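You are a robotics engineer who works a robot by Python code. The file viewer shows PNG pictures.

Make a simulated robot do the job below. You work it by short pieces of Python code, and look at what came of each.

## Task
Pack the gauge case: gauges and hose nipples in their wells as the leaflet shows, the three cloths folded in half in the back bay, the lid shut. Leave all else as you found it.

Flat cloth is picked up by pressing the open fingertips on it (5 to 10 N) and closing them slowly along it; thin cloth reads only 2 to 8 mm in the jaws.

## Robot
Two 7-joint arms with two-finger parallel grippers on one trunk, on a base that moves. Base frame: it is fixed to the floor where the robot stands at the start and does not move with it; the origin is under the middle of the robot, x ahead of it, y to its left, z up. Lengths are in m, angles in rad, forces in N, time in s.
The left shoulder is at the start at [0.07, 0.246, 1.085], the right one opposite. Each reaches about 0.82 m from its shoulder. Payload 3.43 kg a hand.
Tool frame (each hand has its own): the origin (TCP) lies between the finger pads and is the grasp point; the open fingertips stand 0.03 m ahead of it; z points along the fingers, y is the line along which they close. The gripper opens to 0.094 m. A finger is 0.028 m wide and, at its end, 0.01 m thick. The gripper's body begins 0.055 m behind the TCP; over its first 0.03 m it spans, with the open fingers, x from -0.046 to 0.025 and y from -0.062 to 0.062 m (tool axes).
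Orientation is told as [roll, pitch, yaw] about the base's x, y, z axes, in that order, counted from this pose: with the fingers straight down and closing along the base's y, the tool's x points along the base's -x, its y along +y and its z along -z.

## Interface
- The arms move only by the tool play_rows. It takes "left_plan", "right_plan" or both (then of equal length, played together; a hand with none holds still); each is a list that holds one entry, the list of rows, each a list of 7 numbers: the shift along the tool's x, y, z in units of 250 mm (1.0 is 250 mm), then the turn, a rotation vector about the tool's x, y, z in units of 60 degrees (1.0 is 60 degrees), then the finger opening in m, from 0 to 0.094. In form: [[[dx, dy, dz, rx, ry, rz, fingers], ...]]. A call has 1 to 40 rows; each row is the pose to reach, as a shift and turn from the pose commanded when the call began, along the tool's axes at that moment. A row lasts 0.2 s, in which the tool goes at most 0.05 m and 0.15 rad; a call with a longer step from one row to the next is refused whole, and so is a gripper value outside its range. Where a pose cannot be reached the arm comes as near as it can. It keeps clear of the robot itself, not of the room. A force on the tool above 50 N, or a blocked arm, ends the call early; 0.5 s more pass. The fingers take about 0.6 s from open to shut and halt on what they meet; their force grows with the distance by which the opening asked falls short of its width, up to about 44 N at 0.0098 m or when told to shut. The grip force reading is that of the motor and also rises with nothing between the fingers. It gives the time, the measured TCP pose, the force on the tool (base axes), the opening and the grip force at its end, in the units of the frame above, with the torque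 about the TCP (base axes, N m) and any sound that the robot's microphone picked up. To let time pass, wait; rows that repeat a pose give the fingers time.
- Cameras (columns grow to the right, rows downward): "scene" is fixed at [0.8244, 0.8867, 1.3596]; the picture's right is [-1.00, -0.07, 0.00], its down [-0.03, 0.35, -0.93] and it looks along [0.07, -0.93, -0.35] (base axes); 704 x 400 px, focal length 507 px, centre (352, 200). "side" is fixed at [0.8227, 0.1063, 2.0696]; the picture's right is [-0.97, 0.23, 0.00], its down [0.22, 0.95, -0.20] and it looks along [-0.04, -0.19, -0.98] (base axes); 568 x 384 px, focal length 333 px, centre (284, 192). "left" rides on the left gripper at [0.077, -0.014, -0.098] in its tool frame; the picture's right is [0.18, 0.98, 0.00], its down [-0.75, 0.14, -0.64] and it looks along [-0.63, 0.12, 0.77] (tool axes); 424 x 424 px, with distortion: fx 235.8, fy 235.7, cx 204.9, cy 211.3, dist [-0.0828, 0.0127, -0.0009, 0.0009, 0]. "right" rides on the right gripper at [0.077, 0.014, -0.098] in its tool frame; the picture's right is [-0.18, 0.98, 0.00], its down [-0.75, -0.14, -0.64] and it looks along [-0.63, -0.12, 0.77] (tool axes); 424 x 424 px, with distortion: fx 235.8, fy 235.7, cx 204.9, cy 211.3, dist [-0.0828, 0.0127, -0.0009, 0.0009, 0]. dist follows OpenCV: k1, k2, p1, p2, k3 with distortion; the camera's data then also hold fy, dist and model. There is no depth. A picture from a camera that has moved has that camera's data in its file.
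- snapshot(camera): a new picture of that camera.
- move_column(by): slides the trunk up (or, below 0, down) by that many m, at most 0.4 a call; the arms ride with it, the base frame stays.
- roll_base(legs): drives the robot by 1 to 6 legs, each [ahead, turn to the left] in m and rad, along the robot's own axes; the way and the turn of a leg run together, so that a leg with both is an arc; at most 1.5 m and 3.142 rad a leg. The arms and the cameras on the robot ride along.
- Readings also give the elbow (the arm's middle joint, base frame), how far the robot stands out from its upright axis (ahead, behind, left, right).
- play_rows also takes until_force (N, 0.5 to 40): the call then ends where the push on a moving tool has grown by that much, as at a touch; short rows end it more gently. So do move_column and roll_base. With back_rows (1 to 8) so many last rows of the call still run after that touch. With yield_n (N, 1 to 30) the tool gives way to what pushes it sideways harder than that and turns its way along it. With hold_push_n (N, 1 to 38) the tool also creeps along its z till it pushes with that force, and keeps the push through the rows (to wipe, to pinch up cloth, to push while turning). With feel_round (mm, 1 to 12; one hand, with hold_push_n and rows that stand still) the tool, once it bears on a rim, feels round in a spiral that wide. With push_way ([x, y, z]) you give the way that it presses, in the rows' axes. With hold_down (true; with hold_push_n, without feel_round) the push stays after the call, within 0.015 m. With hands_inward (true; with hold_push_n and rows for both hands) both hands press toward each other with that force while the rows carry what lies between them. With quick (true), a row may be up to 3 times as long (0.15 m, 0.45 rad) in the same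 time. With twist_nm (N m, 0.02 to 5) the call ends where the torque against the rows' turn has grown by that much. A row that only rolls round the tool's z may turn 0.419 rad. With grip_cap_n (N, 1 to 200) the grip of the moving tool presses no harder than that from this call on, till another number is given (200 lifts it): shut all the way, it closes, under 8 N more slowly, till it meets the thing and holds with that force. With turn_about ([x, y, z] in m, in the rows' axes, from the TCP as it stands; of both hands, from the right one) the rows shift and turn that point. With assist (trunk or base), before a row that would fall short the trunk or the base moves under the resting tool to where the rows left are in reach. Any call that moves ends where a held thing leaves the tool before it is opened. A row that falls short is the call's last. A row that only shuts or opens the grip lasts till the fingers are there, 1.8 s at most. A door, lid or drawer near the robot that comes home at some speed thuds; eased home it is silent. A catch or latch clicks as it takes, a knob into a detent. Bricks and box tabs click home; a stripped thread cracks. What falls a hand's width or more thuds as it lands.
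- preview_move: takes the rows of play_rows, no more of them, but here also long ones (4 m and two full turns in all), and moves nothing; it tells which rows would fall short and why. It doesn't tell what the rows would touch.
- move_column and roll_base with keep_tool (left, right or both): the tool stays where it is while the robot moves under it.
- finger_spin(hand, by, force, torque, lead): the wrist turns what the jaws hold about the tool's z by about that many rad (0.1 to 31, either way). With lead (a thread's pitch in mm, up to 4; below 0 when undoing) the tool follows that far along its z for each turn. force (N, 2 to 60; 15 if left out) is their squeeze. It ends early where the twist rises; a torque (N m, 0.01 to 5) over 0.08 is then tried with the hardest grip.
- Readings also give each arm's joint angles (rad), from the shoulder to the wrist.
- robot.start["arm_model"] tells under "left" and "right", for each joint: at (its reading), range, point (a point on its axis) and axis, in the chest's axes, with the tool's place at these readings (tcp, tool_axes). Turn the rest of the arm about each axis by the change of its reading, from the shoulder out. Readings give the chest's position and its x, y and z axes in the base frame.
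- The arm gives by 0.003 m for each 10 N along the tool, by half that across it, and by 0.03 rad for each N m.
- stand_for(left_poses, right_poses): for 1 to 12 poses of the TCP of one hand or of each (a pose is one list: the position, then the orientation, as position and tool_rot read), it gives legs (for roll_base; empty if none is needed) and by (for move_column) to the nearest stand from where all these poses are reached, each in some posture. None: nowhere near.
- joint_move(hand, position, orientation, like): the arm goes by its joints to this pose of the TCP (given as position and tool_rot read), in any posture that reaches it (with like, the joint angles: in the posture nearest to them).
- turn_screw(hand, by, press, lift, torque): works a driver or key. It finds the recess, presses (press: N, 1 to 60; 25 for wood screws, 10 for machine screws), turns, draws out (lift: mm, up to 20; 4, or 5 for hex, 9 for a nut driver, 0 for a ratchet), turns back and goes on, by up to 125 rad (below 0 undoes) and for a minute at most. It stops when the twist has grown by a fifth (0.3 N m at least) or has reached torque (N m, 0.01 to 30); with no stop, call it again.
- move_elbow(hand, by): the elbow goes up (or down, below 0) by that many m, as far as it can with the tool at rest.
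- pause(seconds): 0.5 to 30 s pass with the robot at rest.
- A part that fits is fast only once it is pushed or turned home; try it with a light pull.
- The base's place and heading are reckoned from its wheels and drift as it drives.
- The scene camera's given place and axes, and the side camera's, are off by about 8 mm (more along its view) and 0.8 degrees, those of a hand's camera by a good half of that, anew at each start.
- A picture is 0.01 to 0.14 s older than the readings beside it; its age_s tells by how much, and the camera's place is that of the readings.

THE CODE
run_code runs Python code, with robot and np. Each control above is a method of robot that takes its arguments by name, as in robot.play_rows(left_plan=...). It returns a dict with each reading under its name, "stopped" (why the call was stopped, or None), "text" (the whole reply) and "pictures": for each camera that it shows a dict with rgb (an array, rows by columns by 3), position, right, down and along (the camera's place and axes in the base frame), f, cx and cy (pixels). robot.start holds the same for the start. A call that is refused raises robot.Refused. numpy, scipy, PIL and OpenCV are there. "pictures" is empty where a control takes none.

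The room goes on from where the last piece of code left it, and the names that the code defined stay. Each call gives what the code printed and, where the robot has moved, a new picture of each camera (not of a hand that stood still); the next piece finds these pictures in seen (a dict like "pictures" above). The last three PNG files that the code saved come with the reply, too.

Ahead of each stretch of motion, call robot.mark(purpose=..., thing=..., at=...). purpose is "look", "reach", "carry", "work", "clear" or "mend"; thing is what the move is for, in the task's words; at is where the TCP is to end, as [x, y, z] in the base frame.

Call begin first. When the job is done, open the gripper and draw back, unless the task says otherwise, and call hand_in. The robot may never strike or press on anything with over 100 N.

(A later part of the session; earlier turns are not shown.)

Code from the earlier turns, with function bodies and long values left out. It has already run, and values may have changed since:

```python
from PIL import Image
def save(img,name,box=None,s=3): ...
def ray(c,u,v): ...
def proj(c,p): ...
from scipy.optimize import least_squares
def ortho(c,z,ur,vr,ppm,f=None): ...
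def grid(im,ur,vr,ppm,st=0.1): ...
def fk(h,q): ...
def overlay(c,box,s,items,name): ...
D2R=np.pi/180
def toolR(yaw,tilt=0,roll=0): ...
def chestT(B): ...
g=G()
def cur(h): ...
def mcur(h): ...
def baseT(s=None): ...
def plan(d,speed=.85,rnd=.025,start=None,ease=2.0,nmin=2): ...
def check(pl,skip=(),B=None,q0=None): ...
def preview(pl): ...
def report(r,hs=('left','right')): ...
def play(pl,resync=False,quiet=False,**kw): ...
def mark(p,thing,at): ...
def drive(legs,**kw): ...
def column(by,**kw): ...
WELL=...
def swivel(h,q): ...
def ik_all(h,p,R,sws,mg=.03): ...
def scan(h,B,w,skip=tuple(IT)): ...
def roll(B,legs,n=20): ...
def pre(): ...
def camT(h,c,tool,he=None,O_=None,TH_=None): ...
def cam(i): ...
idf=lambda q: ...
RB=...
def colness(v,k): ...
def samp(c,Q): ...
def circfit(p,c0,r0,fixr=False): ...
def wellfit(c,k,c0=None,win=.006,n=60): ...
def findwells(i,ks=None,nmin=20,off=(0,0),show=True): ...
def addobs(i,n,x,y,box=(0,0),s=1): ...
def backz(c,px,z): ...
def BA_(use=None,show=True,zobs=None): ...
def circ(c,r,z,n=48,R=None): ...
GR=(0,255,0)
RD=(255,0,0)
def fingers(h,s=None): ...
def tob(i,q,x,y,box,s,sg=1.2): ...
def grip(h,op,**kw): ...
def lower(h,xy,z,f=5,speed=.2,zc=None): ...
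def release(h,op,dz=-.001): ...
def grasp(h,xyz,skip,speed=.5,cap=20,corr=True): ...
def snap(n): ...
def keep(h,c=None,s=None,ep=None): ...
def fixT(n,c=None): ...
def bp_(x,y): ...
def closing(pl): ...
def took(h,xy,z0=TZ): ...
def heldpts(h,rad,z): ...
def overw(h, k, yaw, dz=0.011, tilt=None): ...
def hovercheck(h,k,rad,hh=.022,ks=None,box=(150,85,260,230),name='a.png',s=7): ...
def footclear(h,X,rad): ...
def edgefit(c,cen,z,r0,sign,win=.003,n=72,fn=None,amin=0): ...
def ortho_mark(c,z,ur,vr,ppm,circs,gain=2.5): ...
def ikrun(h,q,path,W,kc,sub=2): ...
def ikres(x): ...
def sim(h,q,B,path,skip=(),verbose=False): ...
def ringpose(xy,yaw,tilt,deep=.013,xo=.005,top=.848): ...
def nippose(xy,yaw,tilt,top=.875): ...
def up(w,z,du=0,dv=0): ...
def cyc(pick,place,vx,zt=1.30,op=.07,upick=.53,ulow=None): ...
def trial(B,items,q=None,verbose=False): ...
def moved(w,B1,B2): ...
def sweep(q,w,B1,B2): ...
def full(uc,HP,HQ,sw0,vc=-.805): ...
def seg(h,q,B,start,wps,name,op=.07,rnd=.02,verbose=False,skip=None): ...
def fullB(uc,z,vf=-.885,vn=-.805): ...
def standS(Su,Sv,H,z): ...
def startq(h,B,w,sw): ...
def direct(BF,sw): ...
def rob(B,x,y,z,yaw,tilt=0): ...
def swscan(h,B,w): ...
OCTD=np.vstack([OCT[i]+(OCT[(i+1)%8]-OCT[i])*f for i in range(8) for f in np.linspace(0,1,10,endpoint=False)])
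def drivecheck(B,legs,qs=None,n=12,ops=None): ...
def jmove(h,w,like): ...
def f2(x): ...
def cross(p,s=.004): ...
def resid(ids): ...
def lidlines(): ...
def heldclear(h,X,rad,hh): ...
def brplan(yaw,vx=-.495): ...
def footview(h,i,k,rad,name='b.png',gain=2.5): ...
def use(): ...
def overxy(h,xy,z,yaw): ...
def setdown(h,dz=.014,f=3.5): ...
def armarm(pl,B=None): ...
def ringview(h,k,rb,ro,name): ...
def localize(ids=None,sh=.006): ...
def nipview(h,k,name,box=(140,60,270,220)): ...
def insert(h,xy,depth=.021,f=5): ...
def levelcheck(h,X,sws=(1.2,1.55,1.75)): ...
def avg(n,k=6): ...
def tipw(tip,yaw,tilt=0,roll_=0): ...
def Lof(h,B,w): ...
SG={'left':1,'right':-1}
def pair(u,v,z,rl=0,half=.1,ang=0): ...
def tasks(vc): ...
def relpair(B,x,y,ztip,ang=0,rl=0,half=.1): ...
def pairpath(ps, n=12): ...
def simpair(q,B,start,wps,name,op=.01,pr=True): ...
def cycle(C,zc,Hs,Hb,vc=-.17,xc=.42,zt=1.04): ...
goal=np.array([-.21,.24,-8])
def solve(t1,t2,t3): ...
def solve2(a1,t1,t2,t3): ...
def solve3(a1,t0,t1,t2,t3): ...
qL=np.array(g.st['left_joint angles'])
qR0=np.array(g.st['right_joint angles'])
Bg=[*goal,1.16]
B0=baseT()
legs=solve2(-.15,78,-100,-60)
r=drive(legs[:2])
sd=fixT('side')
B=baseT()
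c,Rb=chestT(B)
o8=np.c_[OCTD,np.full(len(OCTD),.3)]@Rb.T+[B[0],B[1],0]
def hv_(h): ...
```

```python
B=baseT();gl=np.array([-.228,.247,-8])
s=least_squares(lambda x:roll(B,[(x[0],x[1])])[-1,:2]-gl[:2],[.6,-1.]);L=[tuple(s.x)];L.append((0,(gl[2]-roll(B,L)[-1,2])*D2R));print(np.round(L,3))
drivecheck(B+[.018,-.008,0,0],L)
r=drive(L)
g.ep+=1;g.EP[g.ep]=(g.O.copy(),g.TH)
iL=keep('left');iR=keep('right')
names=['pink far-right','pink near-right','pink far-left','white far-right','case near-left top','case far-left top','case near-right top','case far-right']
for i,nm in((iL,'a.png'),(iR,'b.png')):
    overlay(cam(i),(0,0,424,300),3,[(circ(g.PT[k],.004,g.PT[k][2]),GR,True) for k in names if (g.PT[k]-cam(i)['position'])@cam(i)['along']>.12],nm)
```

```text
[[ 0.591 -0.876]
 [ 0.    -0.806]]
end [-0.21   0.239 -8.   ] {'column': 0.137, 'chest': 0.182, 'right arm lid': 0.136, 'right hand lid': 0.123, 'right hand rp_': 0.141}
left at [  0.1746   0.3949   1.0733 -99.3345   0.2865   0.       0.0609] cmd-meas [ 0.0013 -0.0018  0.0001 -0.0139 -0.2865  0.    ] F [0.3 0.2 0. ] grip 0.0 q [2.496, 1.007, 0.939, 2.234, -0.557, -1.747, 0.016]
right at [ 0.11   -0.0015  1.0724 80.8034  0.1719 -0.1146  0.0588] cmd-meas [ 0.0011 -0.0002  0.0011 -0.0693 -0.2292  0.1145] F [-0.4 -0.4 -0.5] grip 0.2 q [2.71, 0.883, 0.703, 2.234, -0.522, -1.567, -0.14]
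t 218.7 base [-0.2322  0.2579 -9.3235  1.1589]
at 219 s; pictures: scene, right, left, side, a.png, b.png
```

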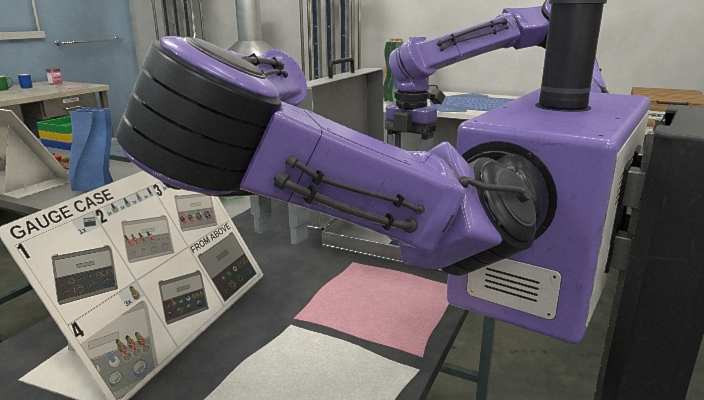

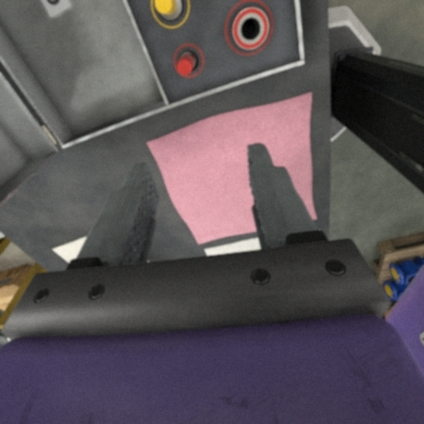

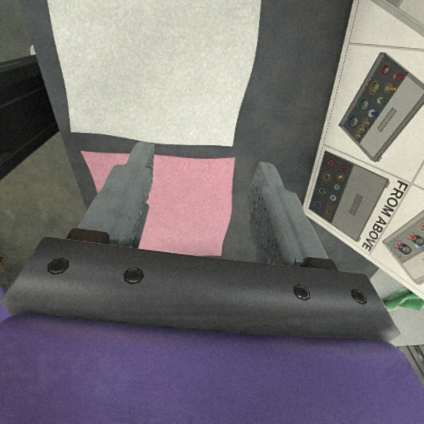

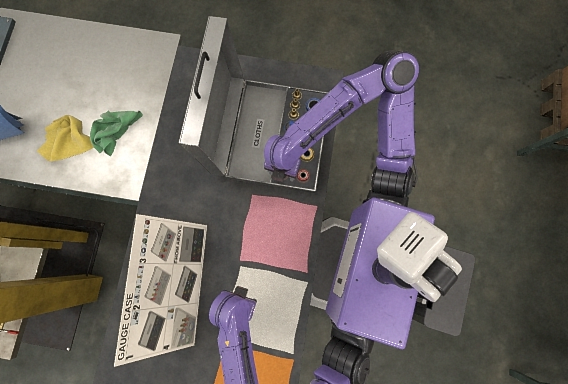

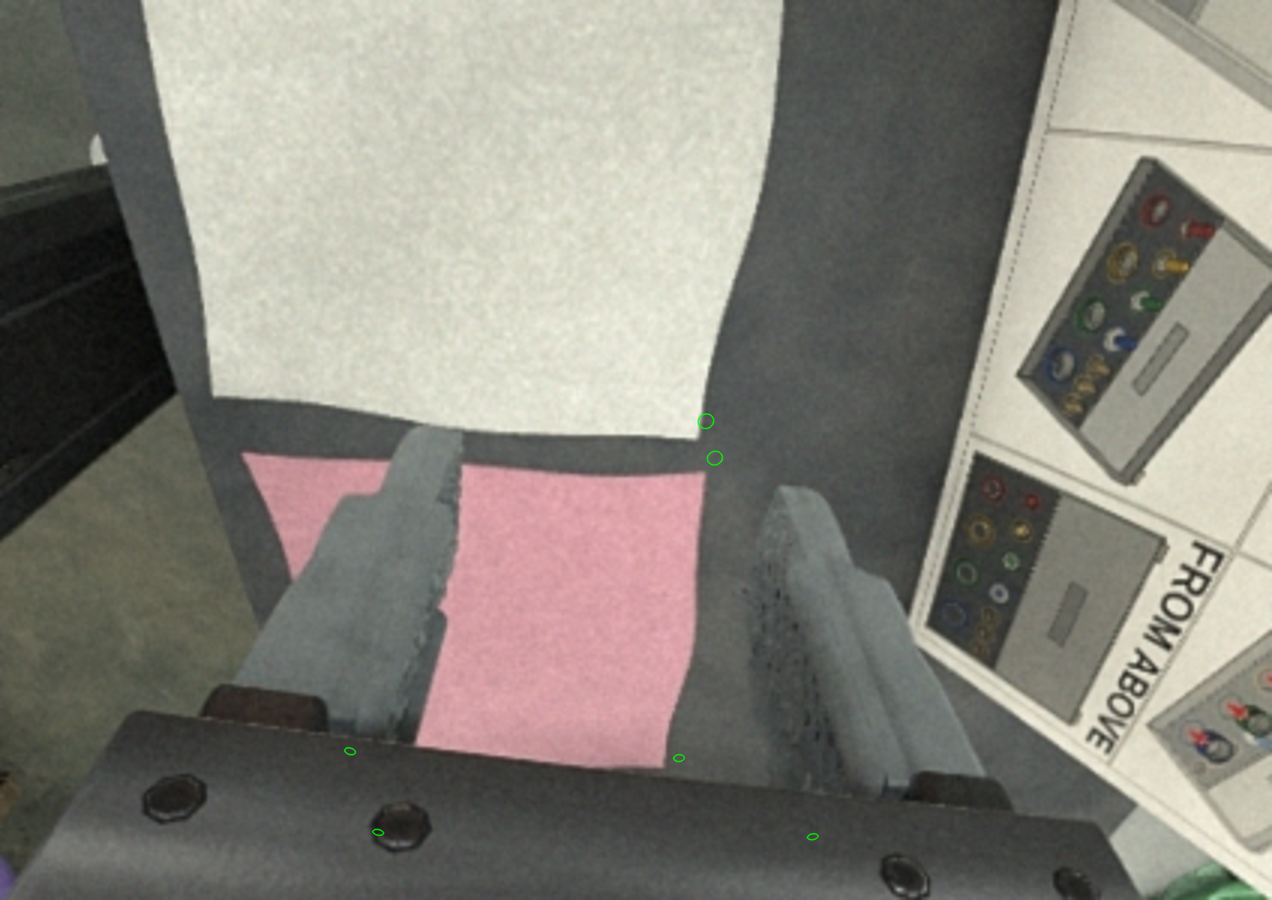

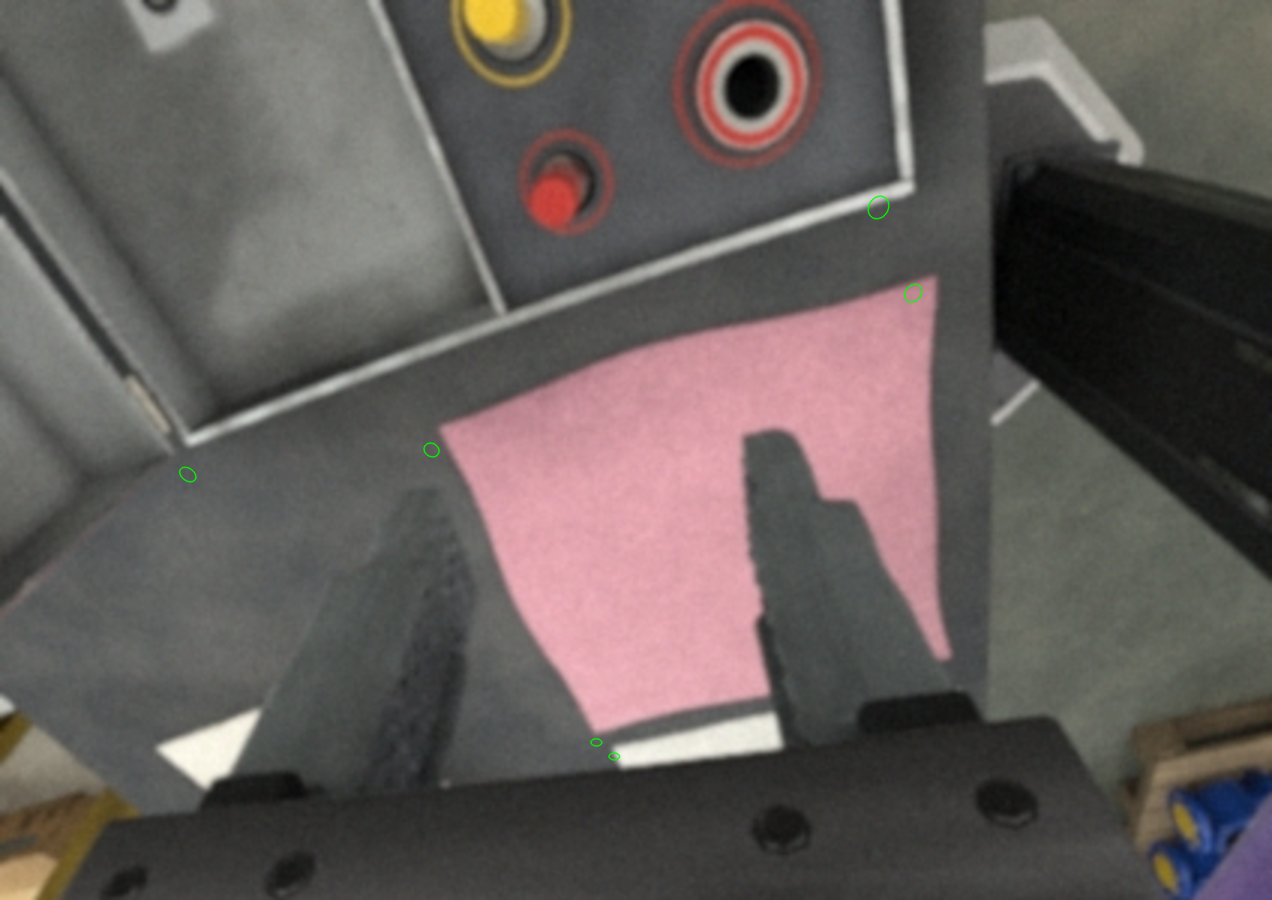

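```python
for k,x,y in [('white far-right',698,438),('pink far-left',705,472),('pink far-right',665,767)]: addobs(iL,k,x,y,(0,0),3)
for k,x,y in [('case near-left top',914,191),('case far-left top',185,446),('pink far-right',440,428),('pink near-right',937,275),('pink far-left',597,733),('white far-right',611,746)]: addobs(iR,k,x,y,(0,0),3)
localize(sh=.03)
for i in(iL,iR):
    print({k:(proj(cam(i),g.PT[k])-uv).round(1) for k,uv in g.pics[i]['obs'].items()})
ur,vr=(-.06,.40),(-.12,.62)
oL=ortho(cam(iL),.8215,ur,vr,1800,idf);oR=ortho(cam(iR),.8215,ur,vr,1800,idf)
Image.fromarray(grid(oL,ur,vr,1800,.05)).save('a.png');Image.fromarray(grid(oR,ur,vr,1800,.05)).save('b.png')
```

```text
localize [-0.0031  0.0053 -0.0293] 0.97 [-0.2272  0.2543 -7.6445  1.1589]
{'white far-right': array([-0.2, -0. ]), 'pink far-left': array([0.1, 0.7]), 'pink far-right': array([-0.6, -0.5])}
{'case near-left top': array([-1.6, -1. ]), 'case far-left top': array([ 1.6, -0.9]), 'pink far-right': array([ 0.3, -0.5]), 'pink near-right': array([-0.4,  1.7]), 'pink far-left': array([-0.3, -0.2]), 'white far-right': array([0.8, 0.4])}
at 219 s; pictures: a.png, b.png
```

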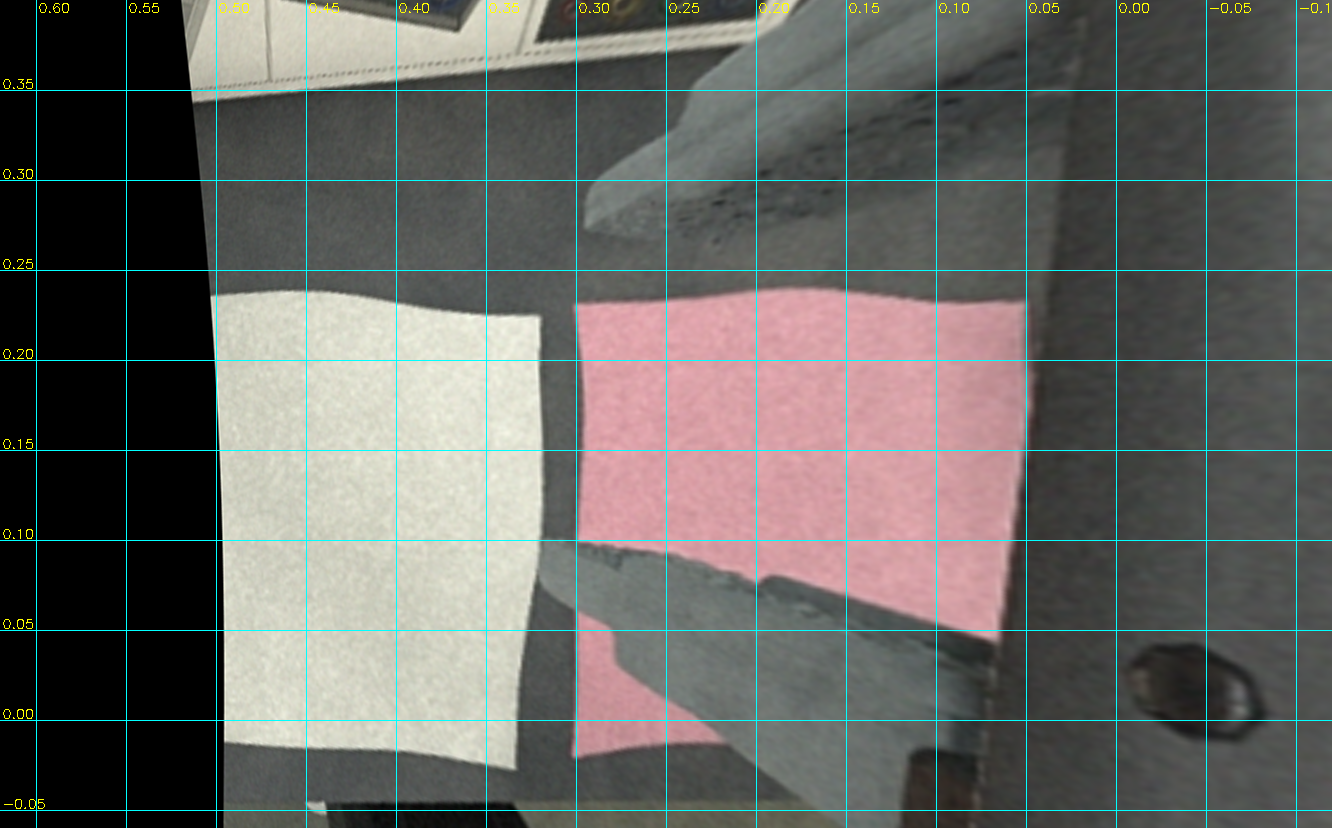

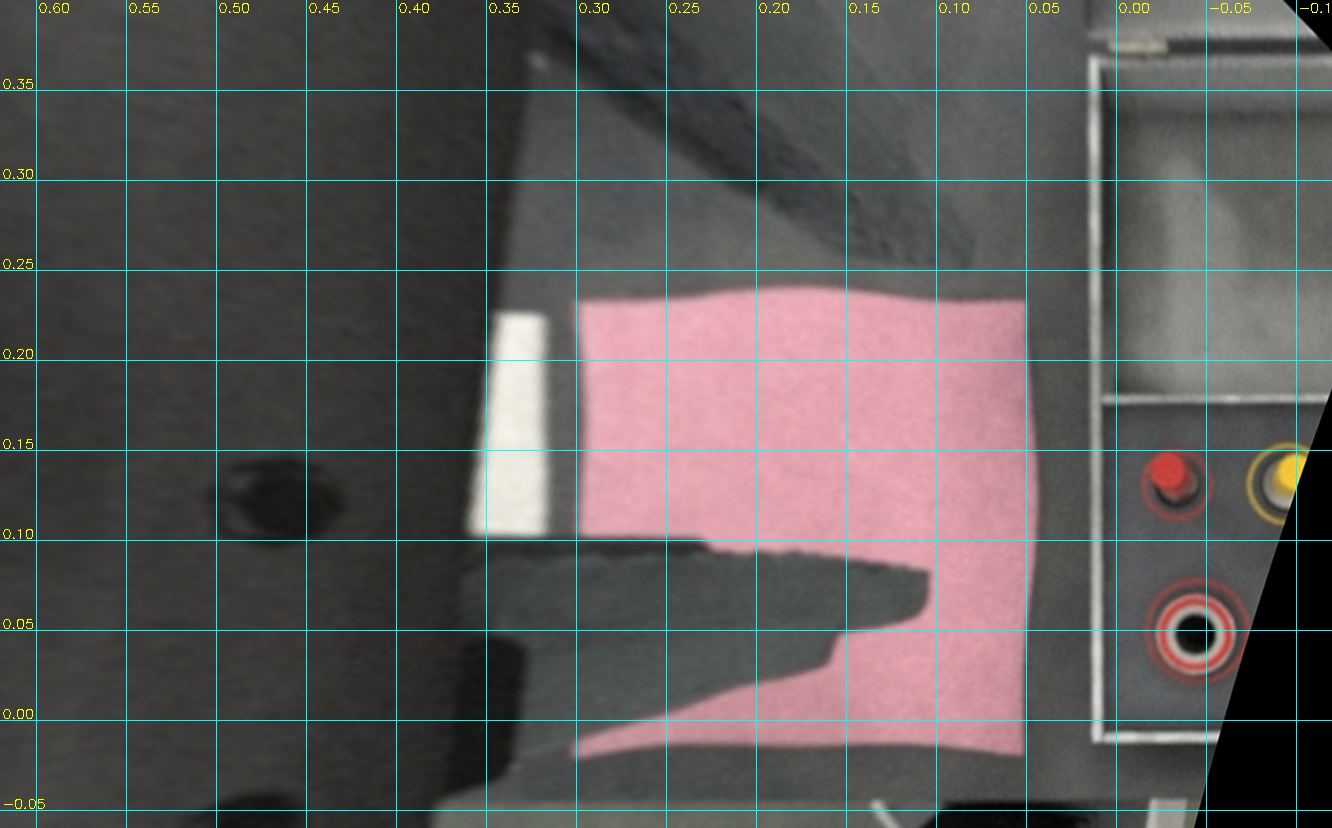

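```python
g.PT['pink near-left']=np.array([-.021,.302,.8215])
PK=(.108,.171)
hv=pair(*PK,.875);pk=pair(*PK,.827)
pl=plan({h:[hv[h]+[.06],pk[h]+[.06]] for h in SG},ease=2.5)
check(pl);print(armarm(pl),preview(pl)[:150])
mark('reach','pink cloth',pk['right'])
r=play(pl)
iL=keep('left');iR=keep('right')
ur,vr=(-.06,.30),(-.02,.36)
oL=ortho(cam(iL),.8215,ur,vr,1800,idf);oR=ortho(cam(iR),.8215,ur,vr,1800,idf)
Image.fromarray(np.hstack([grid(oL,ur,vr,1800,.05),grid(oR,ur,vr,1800,.05)])).save('a.png')
```

```text
left 9 rows; ik err ('lim', (0.2, 4), 'L', 0.309, 0.338, 'sw', 0.83) arm ('table', 0.154) hand ('table', 0.092) q [ 2.09  0.26  0.78  2.2  -1.22 -0.91  0.49]
  right 9 rows; ik err ('lim', (0.2, 4), 'L', 0.308, 0.329, 'sw', 0.73) arm ('case', 0.129) hand ('rp_', 0.045) q [ 2.22  0.41  0.56  2.24 -1.22 -0.8  -0.05]
0.1 every row is in reach
left at [  0.1066   0.271    0.8577 -90.0351   0.2292   0.       0.0609] cmd-meas [ 0.0014  0.     -0.0007  0.0351 -0.2292  0.    ] F [ 0.   0.  -0.1] grip 0.1 q [1.969, 0.374, 0.874, 2.206, -1.278, -1.077, 0.553]
right at [ 0.1073  0.0716  0.8559 89.9309 -0.     -0.1146  0.0588] cmd-meas [ 0.0007 -0.0006  0.0011  0.0691  0.      0.1146] F [-0.  -0.1 -0.2] grip 0.0 q [2.108, 0.541, 0.665, 2.246, -1.285, -0.969, 0.033]
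t 221.0 base [-0.2274  0.2538 -7.6397  1.159 ] {"left joints allow a turn about the tool's z of": [3.665, -3.316], "right joints allow a turn about the tool's z of": [4.363, -3.142]}
at 221 s; pictures: scene, right, left, side, a.png
```

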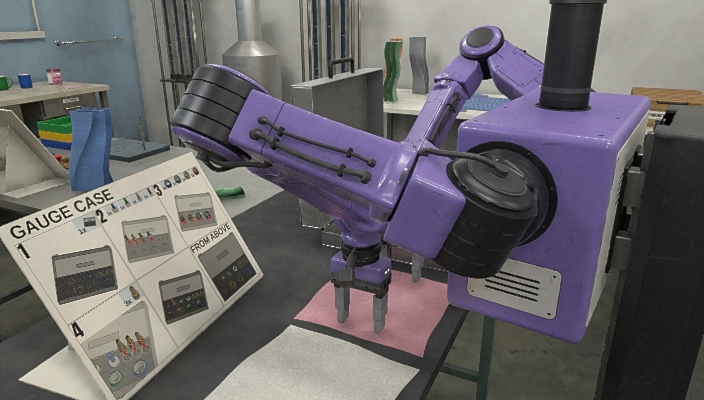

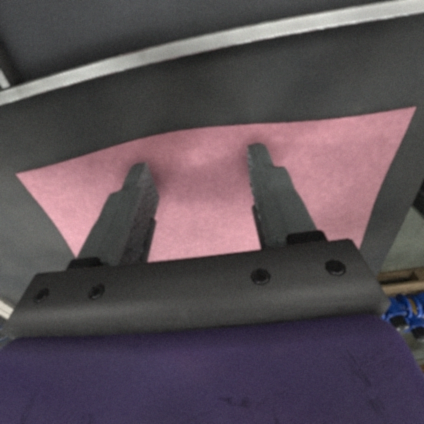

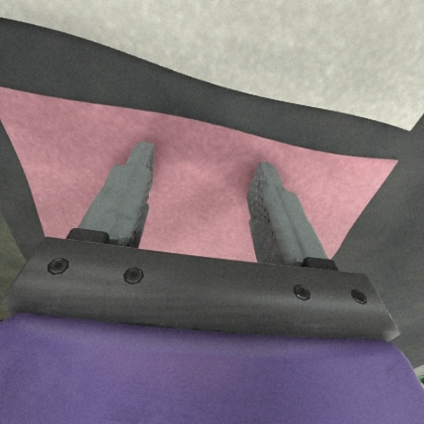

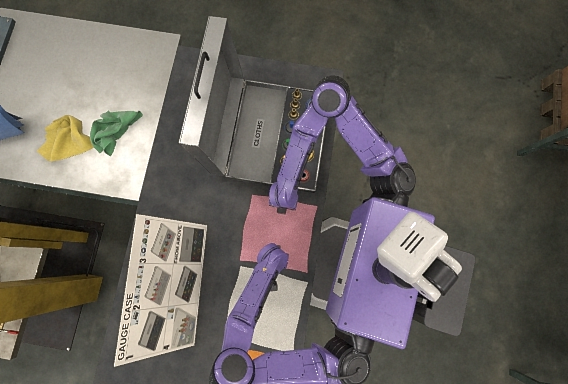

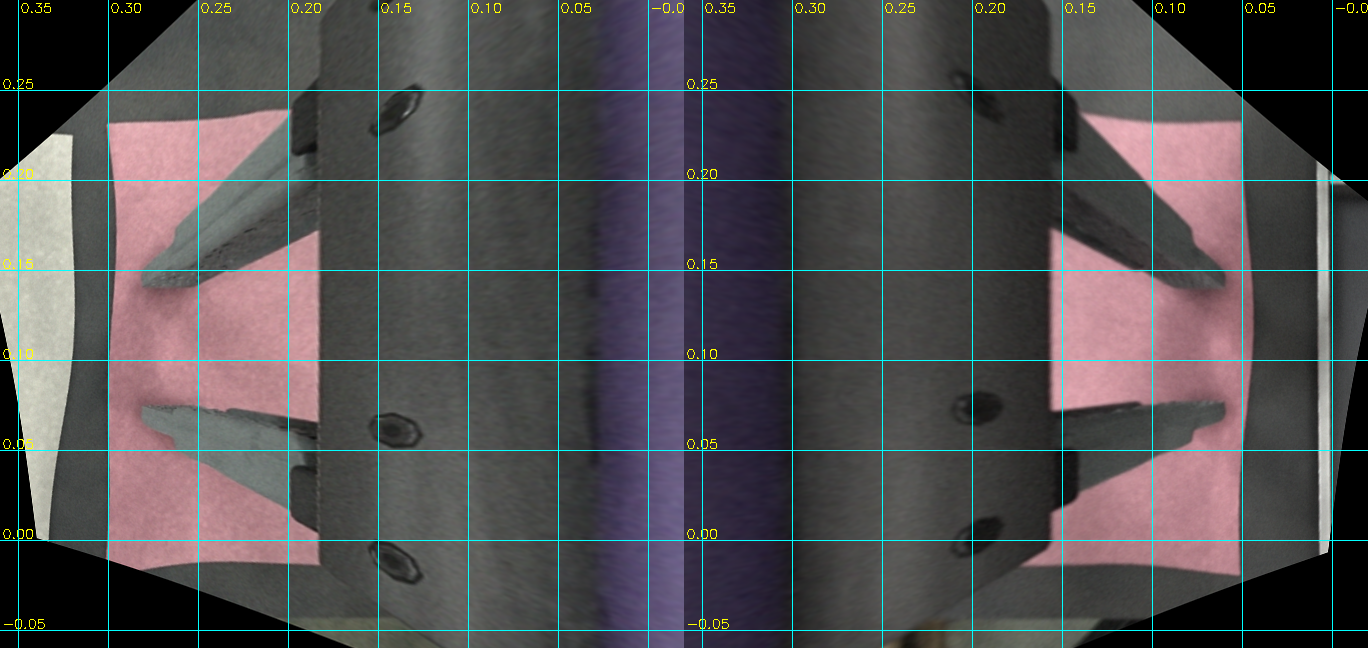

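```python
def pinch(op0=.06,f=7,nst=6):
    ops=[op0]*nst+list(np.linspace(op0,0,10)[1:])+[0]
    pl={}
    for h in SG:
        X=np.tile(cur(h),(len(ops),1));X[:,6]=ops;pl[h]=X
    r=play(pl,resync=True,hold_push_n=f,grip_cap_n=200);print(r['text'][-600:]);return r
mark('work','pink cloth',pair(*PK,.822)['right'])
r=pinch()
```

```text
resync left [-0.0021  0.001  -0.0054]
resync right [ 0.0002  0.0015 -0.0052]
left at [  0.1057   0.2711   0.8516 -90.0351   0.2865   0.1719   0.0035] cmd-meas [0. 0. 0. 0. 0. 0.] F [-0.4 -1.2  6. ] grip 16.6 q [1.965, 0.356, 0.857, 2.201, -1.3, -1.052, 0.56]
right at [ 0.1076  0.0724  0.8518 89.9309  0.4011 -0.5157  0.0037] cmd-meas [0. 0. 0. 0. 0. 0.] F [0.3 1.7 7.4] grip 11.6 q [2.1, 0.536, 0.658, 2.241, -1.309, -0.948, 0.037]
t 230.4 base [-0.2283  0.2542 -7.6397  1.159 ] {'left_mean force': [-0.55, -0.24, 6.47], 'right_mean force': [0.35, 0.63, 6.57], "left joints allow a turn about the tool's z of": [3.665, -3.142], "right joints allow a turn about the tool's z of": [4.363, -3.142]}
e: [0.35, 0.63, 6.57]
right_wrist_torque: [0.02, -0.03, 0.04]
right_opening: 0.0037
right_grasp_force: 11.6
right_joint angles: [2.1, 0.536, 0.658, 2.241, -1.309, -0.948, 0.037]
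right_elbow: [0.568, -0.257, 1.269]
left joints allow a turn about the tool's z of: [3.665, -3.142]
right joints allow a turn about the tool's z of: [4.363, -3.142]
trunk travel left (down, up): [-0.739, 0.101]
robot x, y, heading: [0.5084, 0.2275, -0.559]
stands out: [0.41, 0.27, 0.4, 0.46]
chest position: [0.511, 0.2267, 1.159]
chest axes: [[0.8462, -0.5328, 0.0009], [0.5328, 0.8462, -0.0001], [-0.0007, 0.0006, 1.0]]
at 230 s; pictures: scene, right, left, side
```

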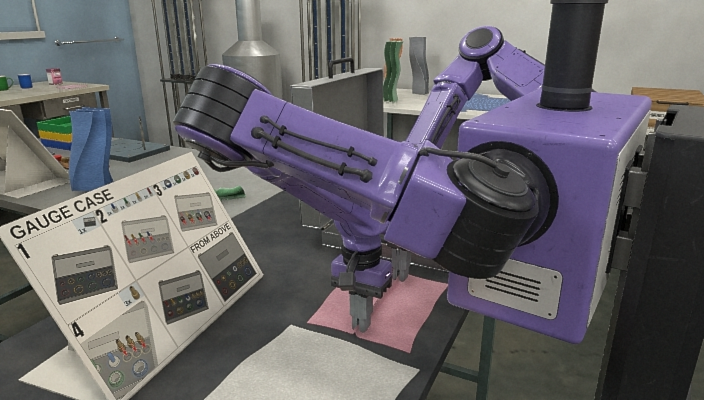

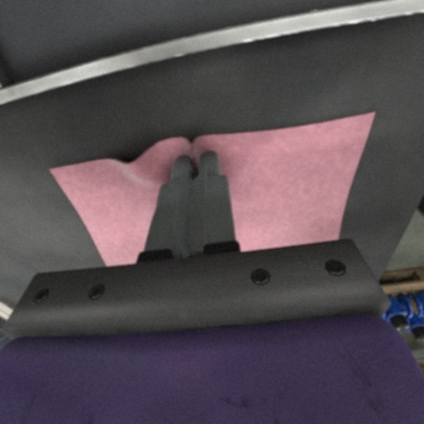

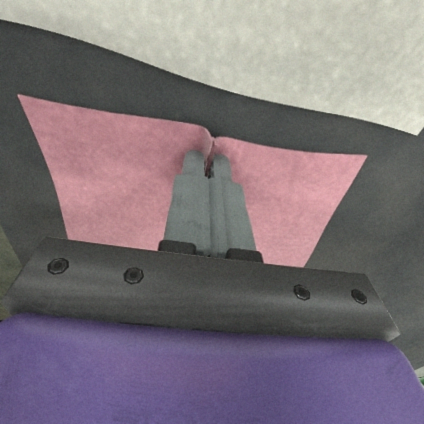

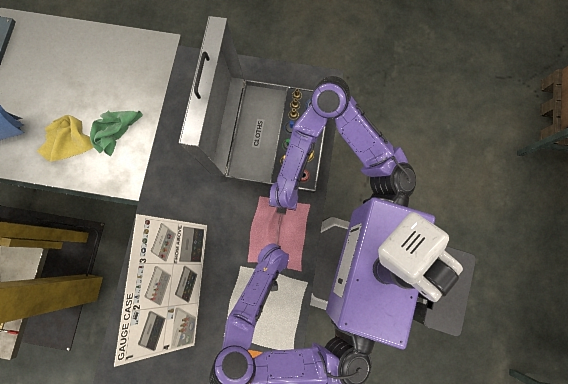

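```python
iL=keep('left');iR=keep('right')
Image.fromarray(np.hstack([np.array(Image.fromarray(cam(i)['rgb']).crop((110,90,290,250)).resize((720,640),Image.BICUBIC)) for i in(iL,iR)])).save('a.png')
oL=ortho(cam(iL),.8225,ur,vr,1800,idf);oR=ortho(cam(iR),.8225,ur,vr,1800,idf)
Image.fromarray(np.hstack([grid(oL,ur,vr,1800,.05),grid(oR,ur,vr,1800,.05)])).save('b.png')
sd=fixT('side',avg('side'));save(sd['rgb'],'c.png',(215,180,335,290),8)
```

```text
at 230 s; pictures: a.png, b.png, c.png
```

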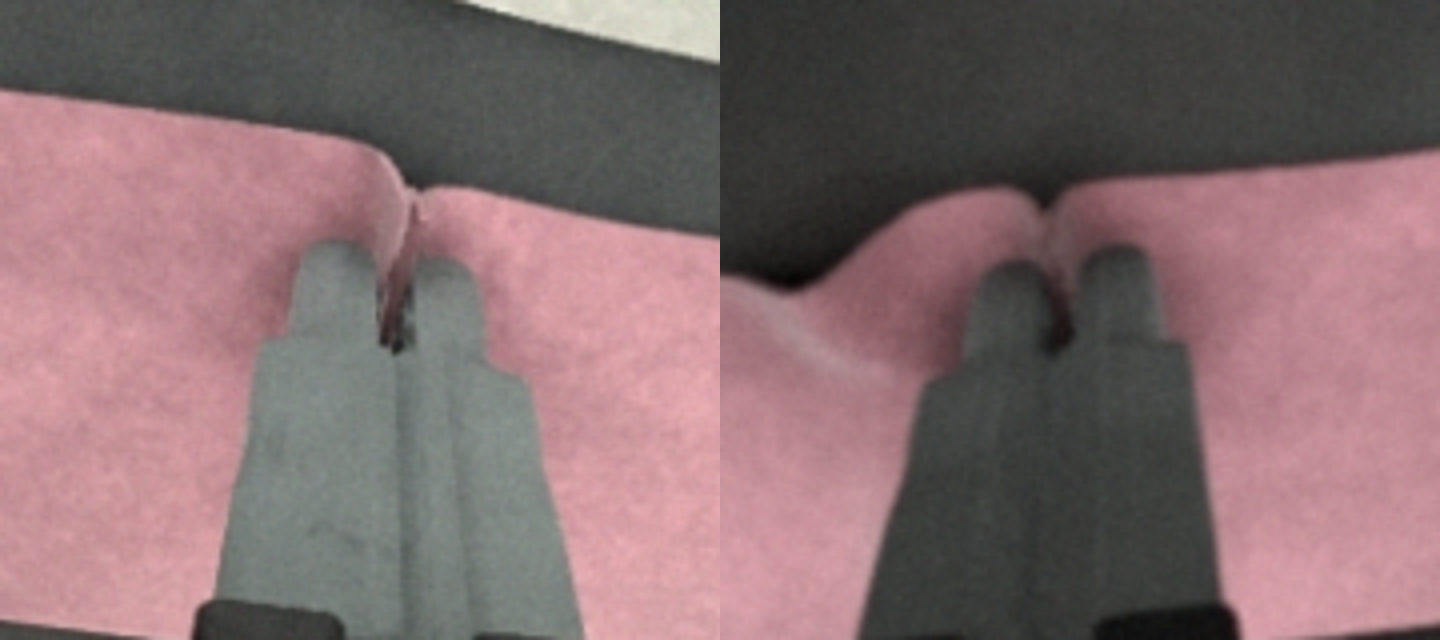

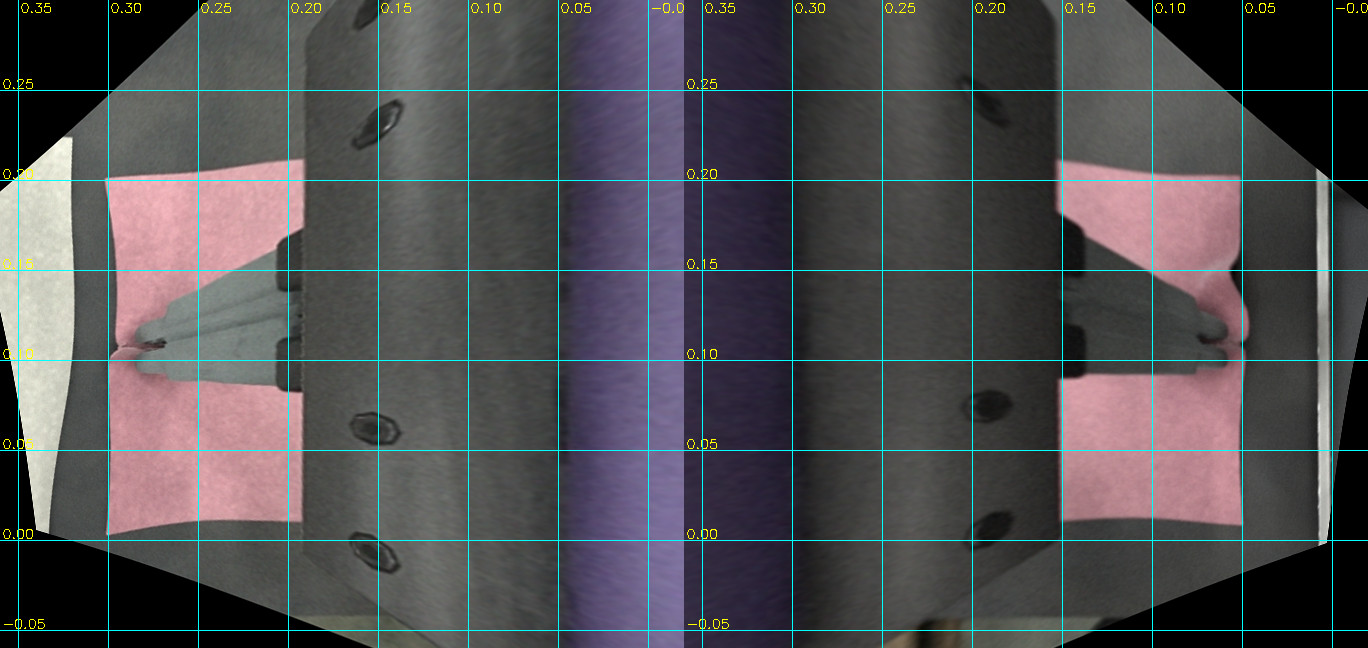

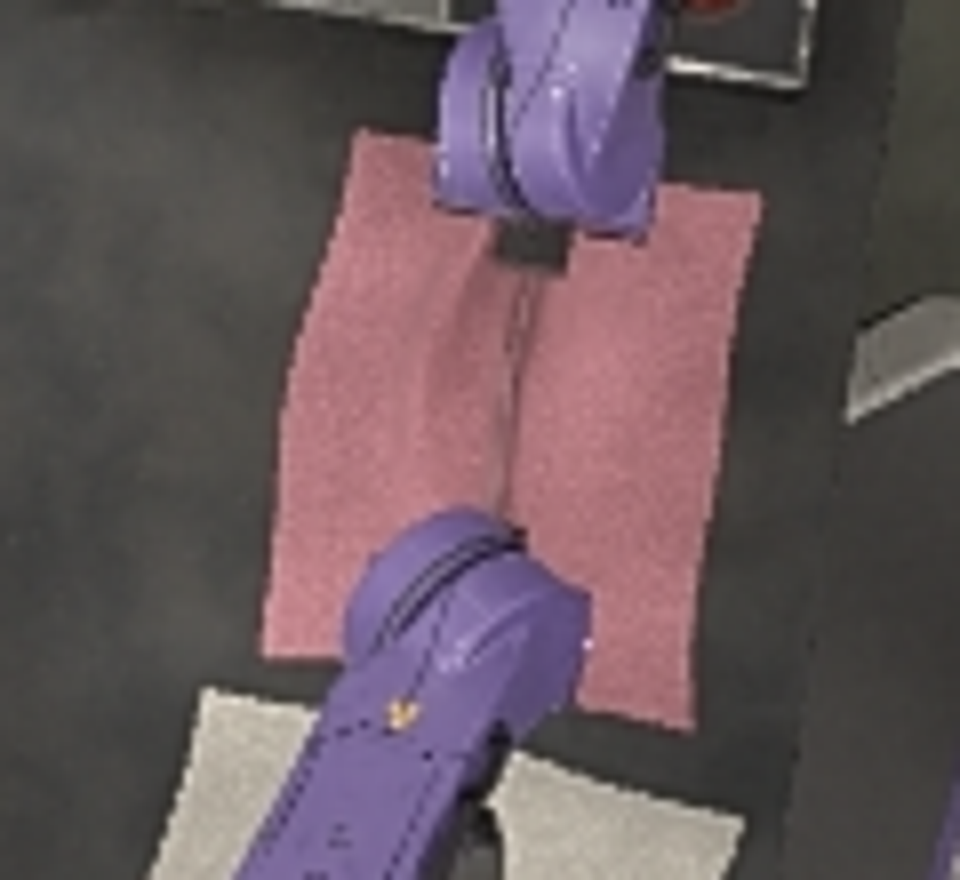

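```python
def pstate():
    tl={h:mcur(h)[:3]+.03*toolR(*mcur(h)[3:6])[:,2] for h in SG};c=(tl['left']+tl['right'])/2;d=tl['left']-tl['right']
    return np.array([*c,(mcur('left')[5]-mcur('right')[5])/2,np.linalg.norm(d[:2])/2,np.degrees(np.arctan2(-d[0],d[1]))])
s=pstate();print(s)
wp=pairpath([s,(s[0],s[1],.93,0,.1,0),(.15,.165,1.04,0,.1,6)])
pl=plan(wp,speed=.6,ease=3);check(pl);print(preview(pl)[:100])
mark('carry','pink cloth',wp['right'][-1])
r=play(pl)
sc=fixT('scene');save(sc['rgb'],'a.png',(260,120,480,340),4)
```

```text
[0.1068 0.1718 0.8217 0.3438 0.0992 0.6119]
  left 11 rows; ik err ('lim', (0.25, 4), 'L', 0.321, 0.362, 'sw', 1.06) arm ('table', 0.153) hand ('table', 0.091) q [ 2.27  0.57  1.23  2.11 -0.55 -1.61  0.53]
  right 11 rows; ik err ('lim', (0.21, 4), 'L', 0.31, 0.372, 'sw', 1.02) arm ('case', 0.129) hand ('rp_', 0.045) q [ 2.42  0.71  0.97  2.07 -0.54 -1.58 -0.25]
every row is in reach
left at [  0.1411   0.2642   1.0678 -84.0191  -0.      -0.2292   0.0034] cmd-meas [-0.0015  0.0003  0.0022  0.0191  0.      0.2292] F [ 0.4 -2.7 -0.7] grip 16.3 q [2.388, 0.52, 1.114, 2.107, -0.51, -1.499, 0.422]
right at [ 0.1614  0.0658  1.0678 96.0616 -0.      0.1146  0.0036] cmd-meas [-0.001  -0.0002  0.0022 -0.0616  0.     -0.1146] F [-0.5  2.5 -0.8] grip 11.6 q [2.491, 0.665, 0.897, 2.07, -0.513, -1.513, -0.307]
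t 233.1 base [-0.2271  0.254  -7.6397  1.1589] {"left joints allow a turn about the tool's z of": [4.538, -3.316], "right joints allow a turn about the tool's z of": [4.014, -3.665]}
at 233 s; pictures: scene, right, left, side, a.png
```

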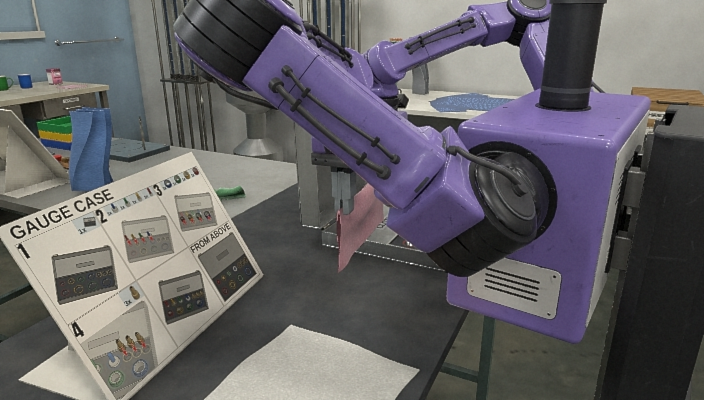

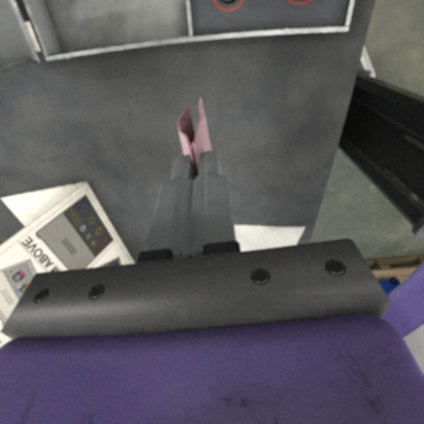

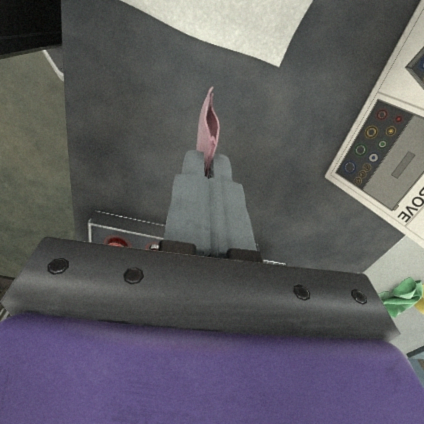

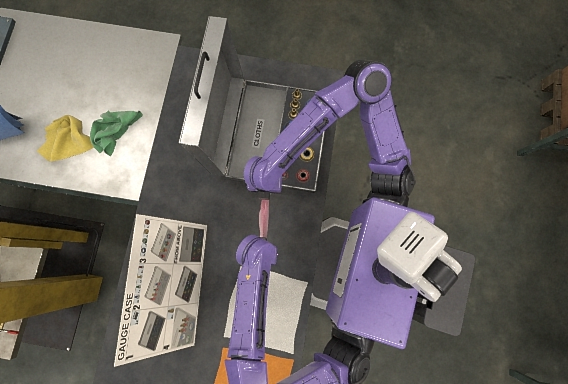

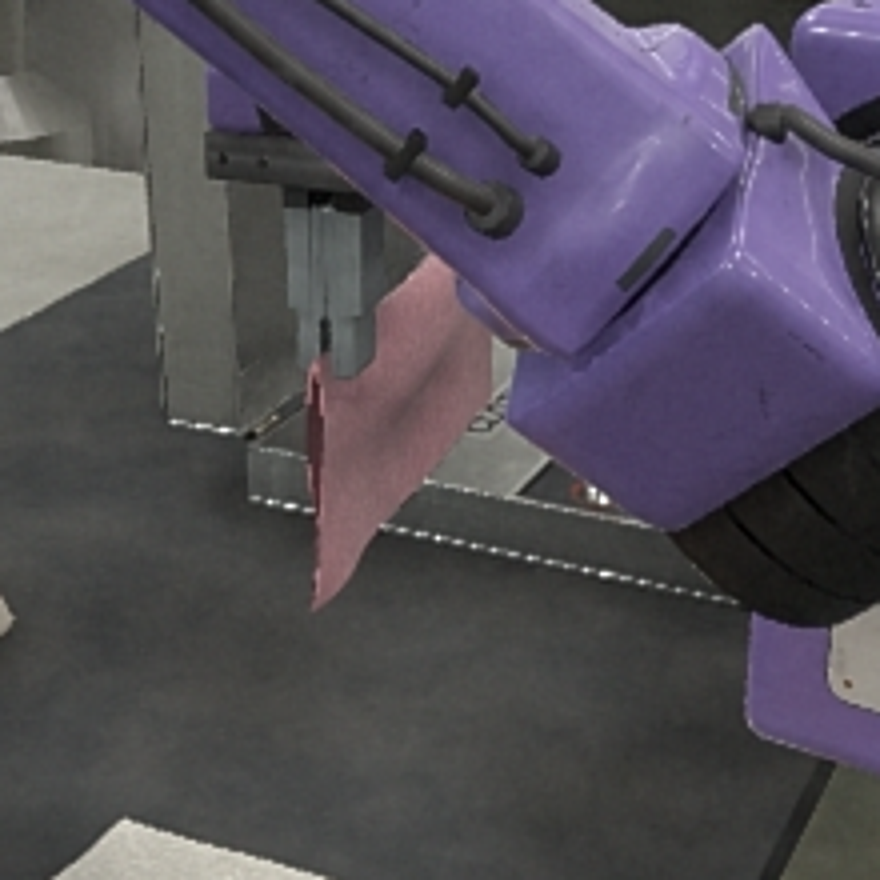

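```python
iL=keep('left');iR=keep('right')
def tri(rays):
    A=np.zeros((3,3));b=np.zeros(3)
    for o,d in rays: d=d/np.linalg.norm(d);M=np.eye(3)-np.outer(d,d);A+=M;b+=M@o
    p=np.linalg.solve(A,b);return p,[round(float(np.linalg.norm(np.cross(p-o,d/np.linalg.norm(d)))),4) for o,d in rays]
print(tri([ray(sc,338.2,272.0),ray(cam(iL),212,86)]),pstate())
B=baseT();L=[(0,(-28-B[2])*D2R)];drivecheck(B,L)
mark('carry','pink cloth',pair(.315,-.17,.95,30)['right'])
r=drive(L)
g.ep+=1;g.EP[g.ep]=(g.O.copy(),g.TH)
iL=keep('left');iR=keep('right')
def showpts(i,nm,box=(0,0,424,300),s=3):
    c=cam(i);it=[(circ(g.PT[k],.003,g.PT[k][2]),GR,True) for k in g.PT if k.startswith(('case','white','orange')) and (g.PT[k]-c['position'])@c['along']>.1]
    it+=[(circ(WELL[k],RB[k],g.ZW),GR,True) for k in WELL if (np.r_[WELL[k],g.ZW]-c['position'])@c['along']>.1]
    overlay(c,box,s,it,nm)
showpts(iL,'a.png');showpts(iR,'b.png');print(pstate())
```

```text
(array([0.1403, 0.2929, 0.9347]), [0.0001, 0.0001]) [ 0.1512  0.165   1.0378 -0.1719  0.0997  5.8843]
end [ -0.227   0.254 -28.   ] {'column': 0.179, 'chest': 0.189, 'right arm lid': 0.163, 'right hand lid': 0.143, 'right hand rp_': 0.136}
left at [   0.1203    0.1315    1.0674 -104.932    -0.       -0.1146    0.0034] cmd-meas [-0.0013  0.0008  0.0022  0.0191  0.      0.2292] F [-0.6 -2.4 -0.2] grip 17.0 q [2.389, 0.52, 1.112, 2.108, -0.511, -1.497, 0.422]
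right at [ 0.0684 -0.061   1.0668 75.2632 -0.1146  0.4011  0.0036] cmd-meas [-0.001   0.0001  0.0022 -0.0616 -0.0003 -0.1147] F [ 0.5  2.3 -0.6] grip 11.8 q [2.487, 0.66, 0.895, 2.066, -0.51, -1.515, -0.309]
t 236.4 base [ -0.2274   0.2534 -28.5897   1.1589] 
[  0.0942   0.0353   1.0371  -0.2578   0.0997 -15.1155]
at 237 s; pictures: scene, right, left, side, a.png, b.png
```

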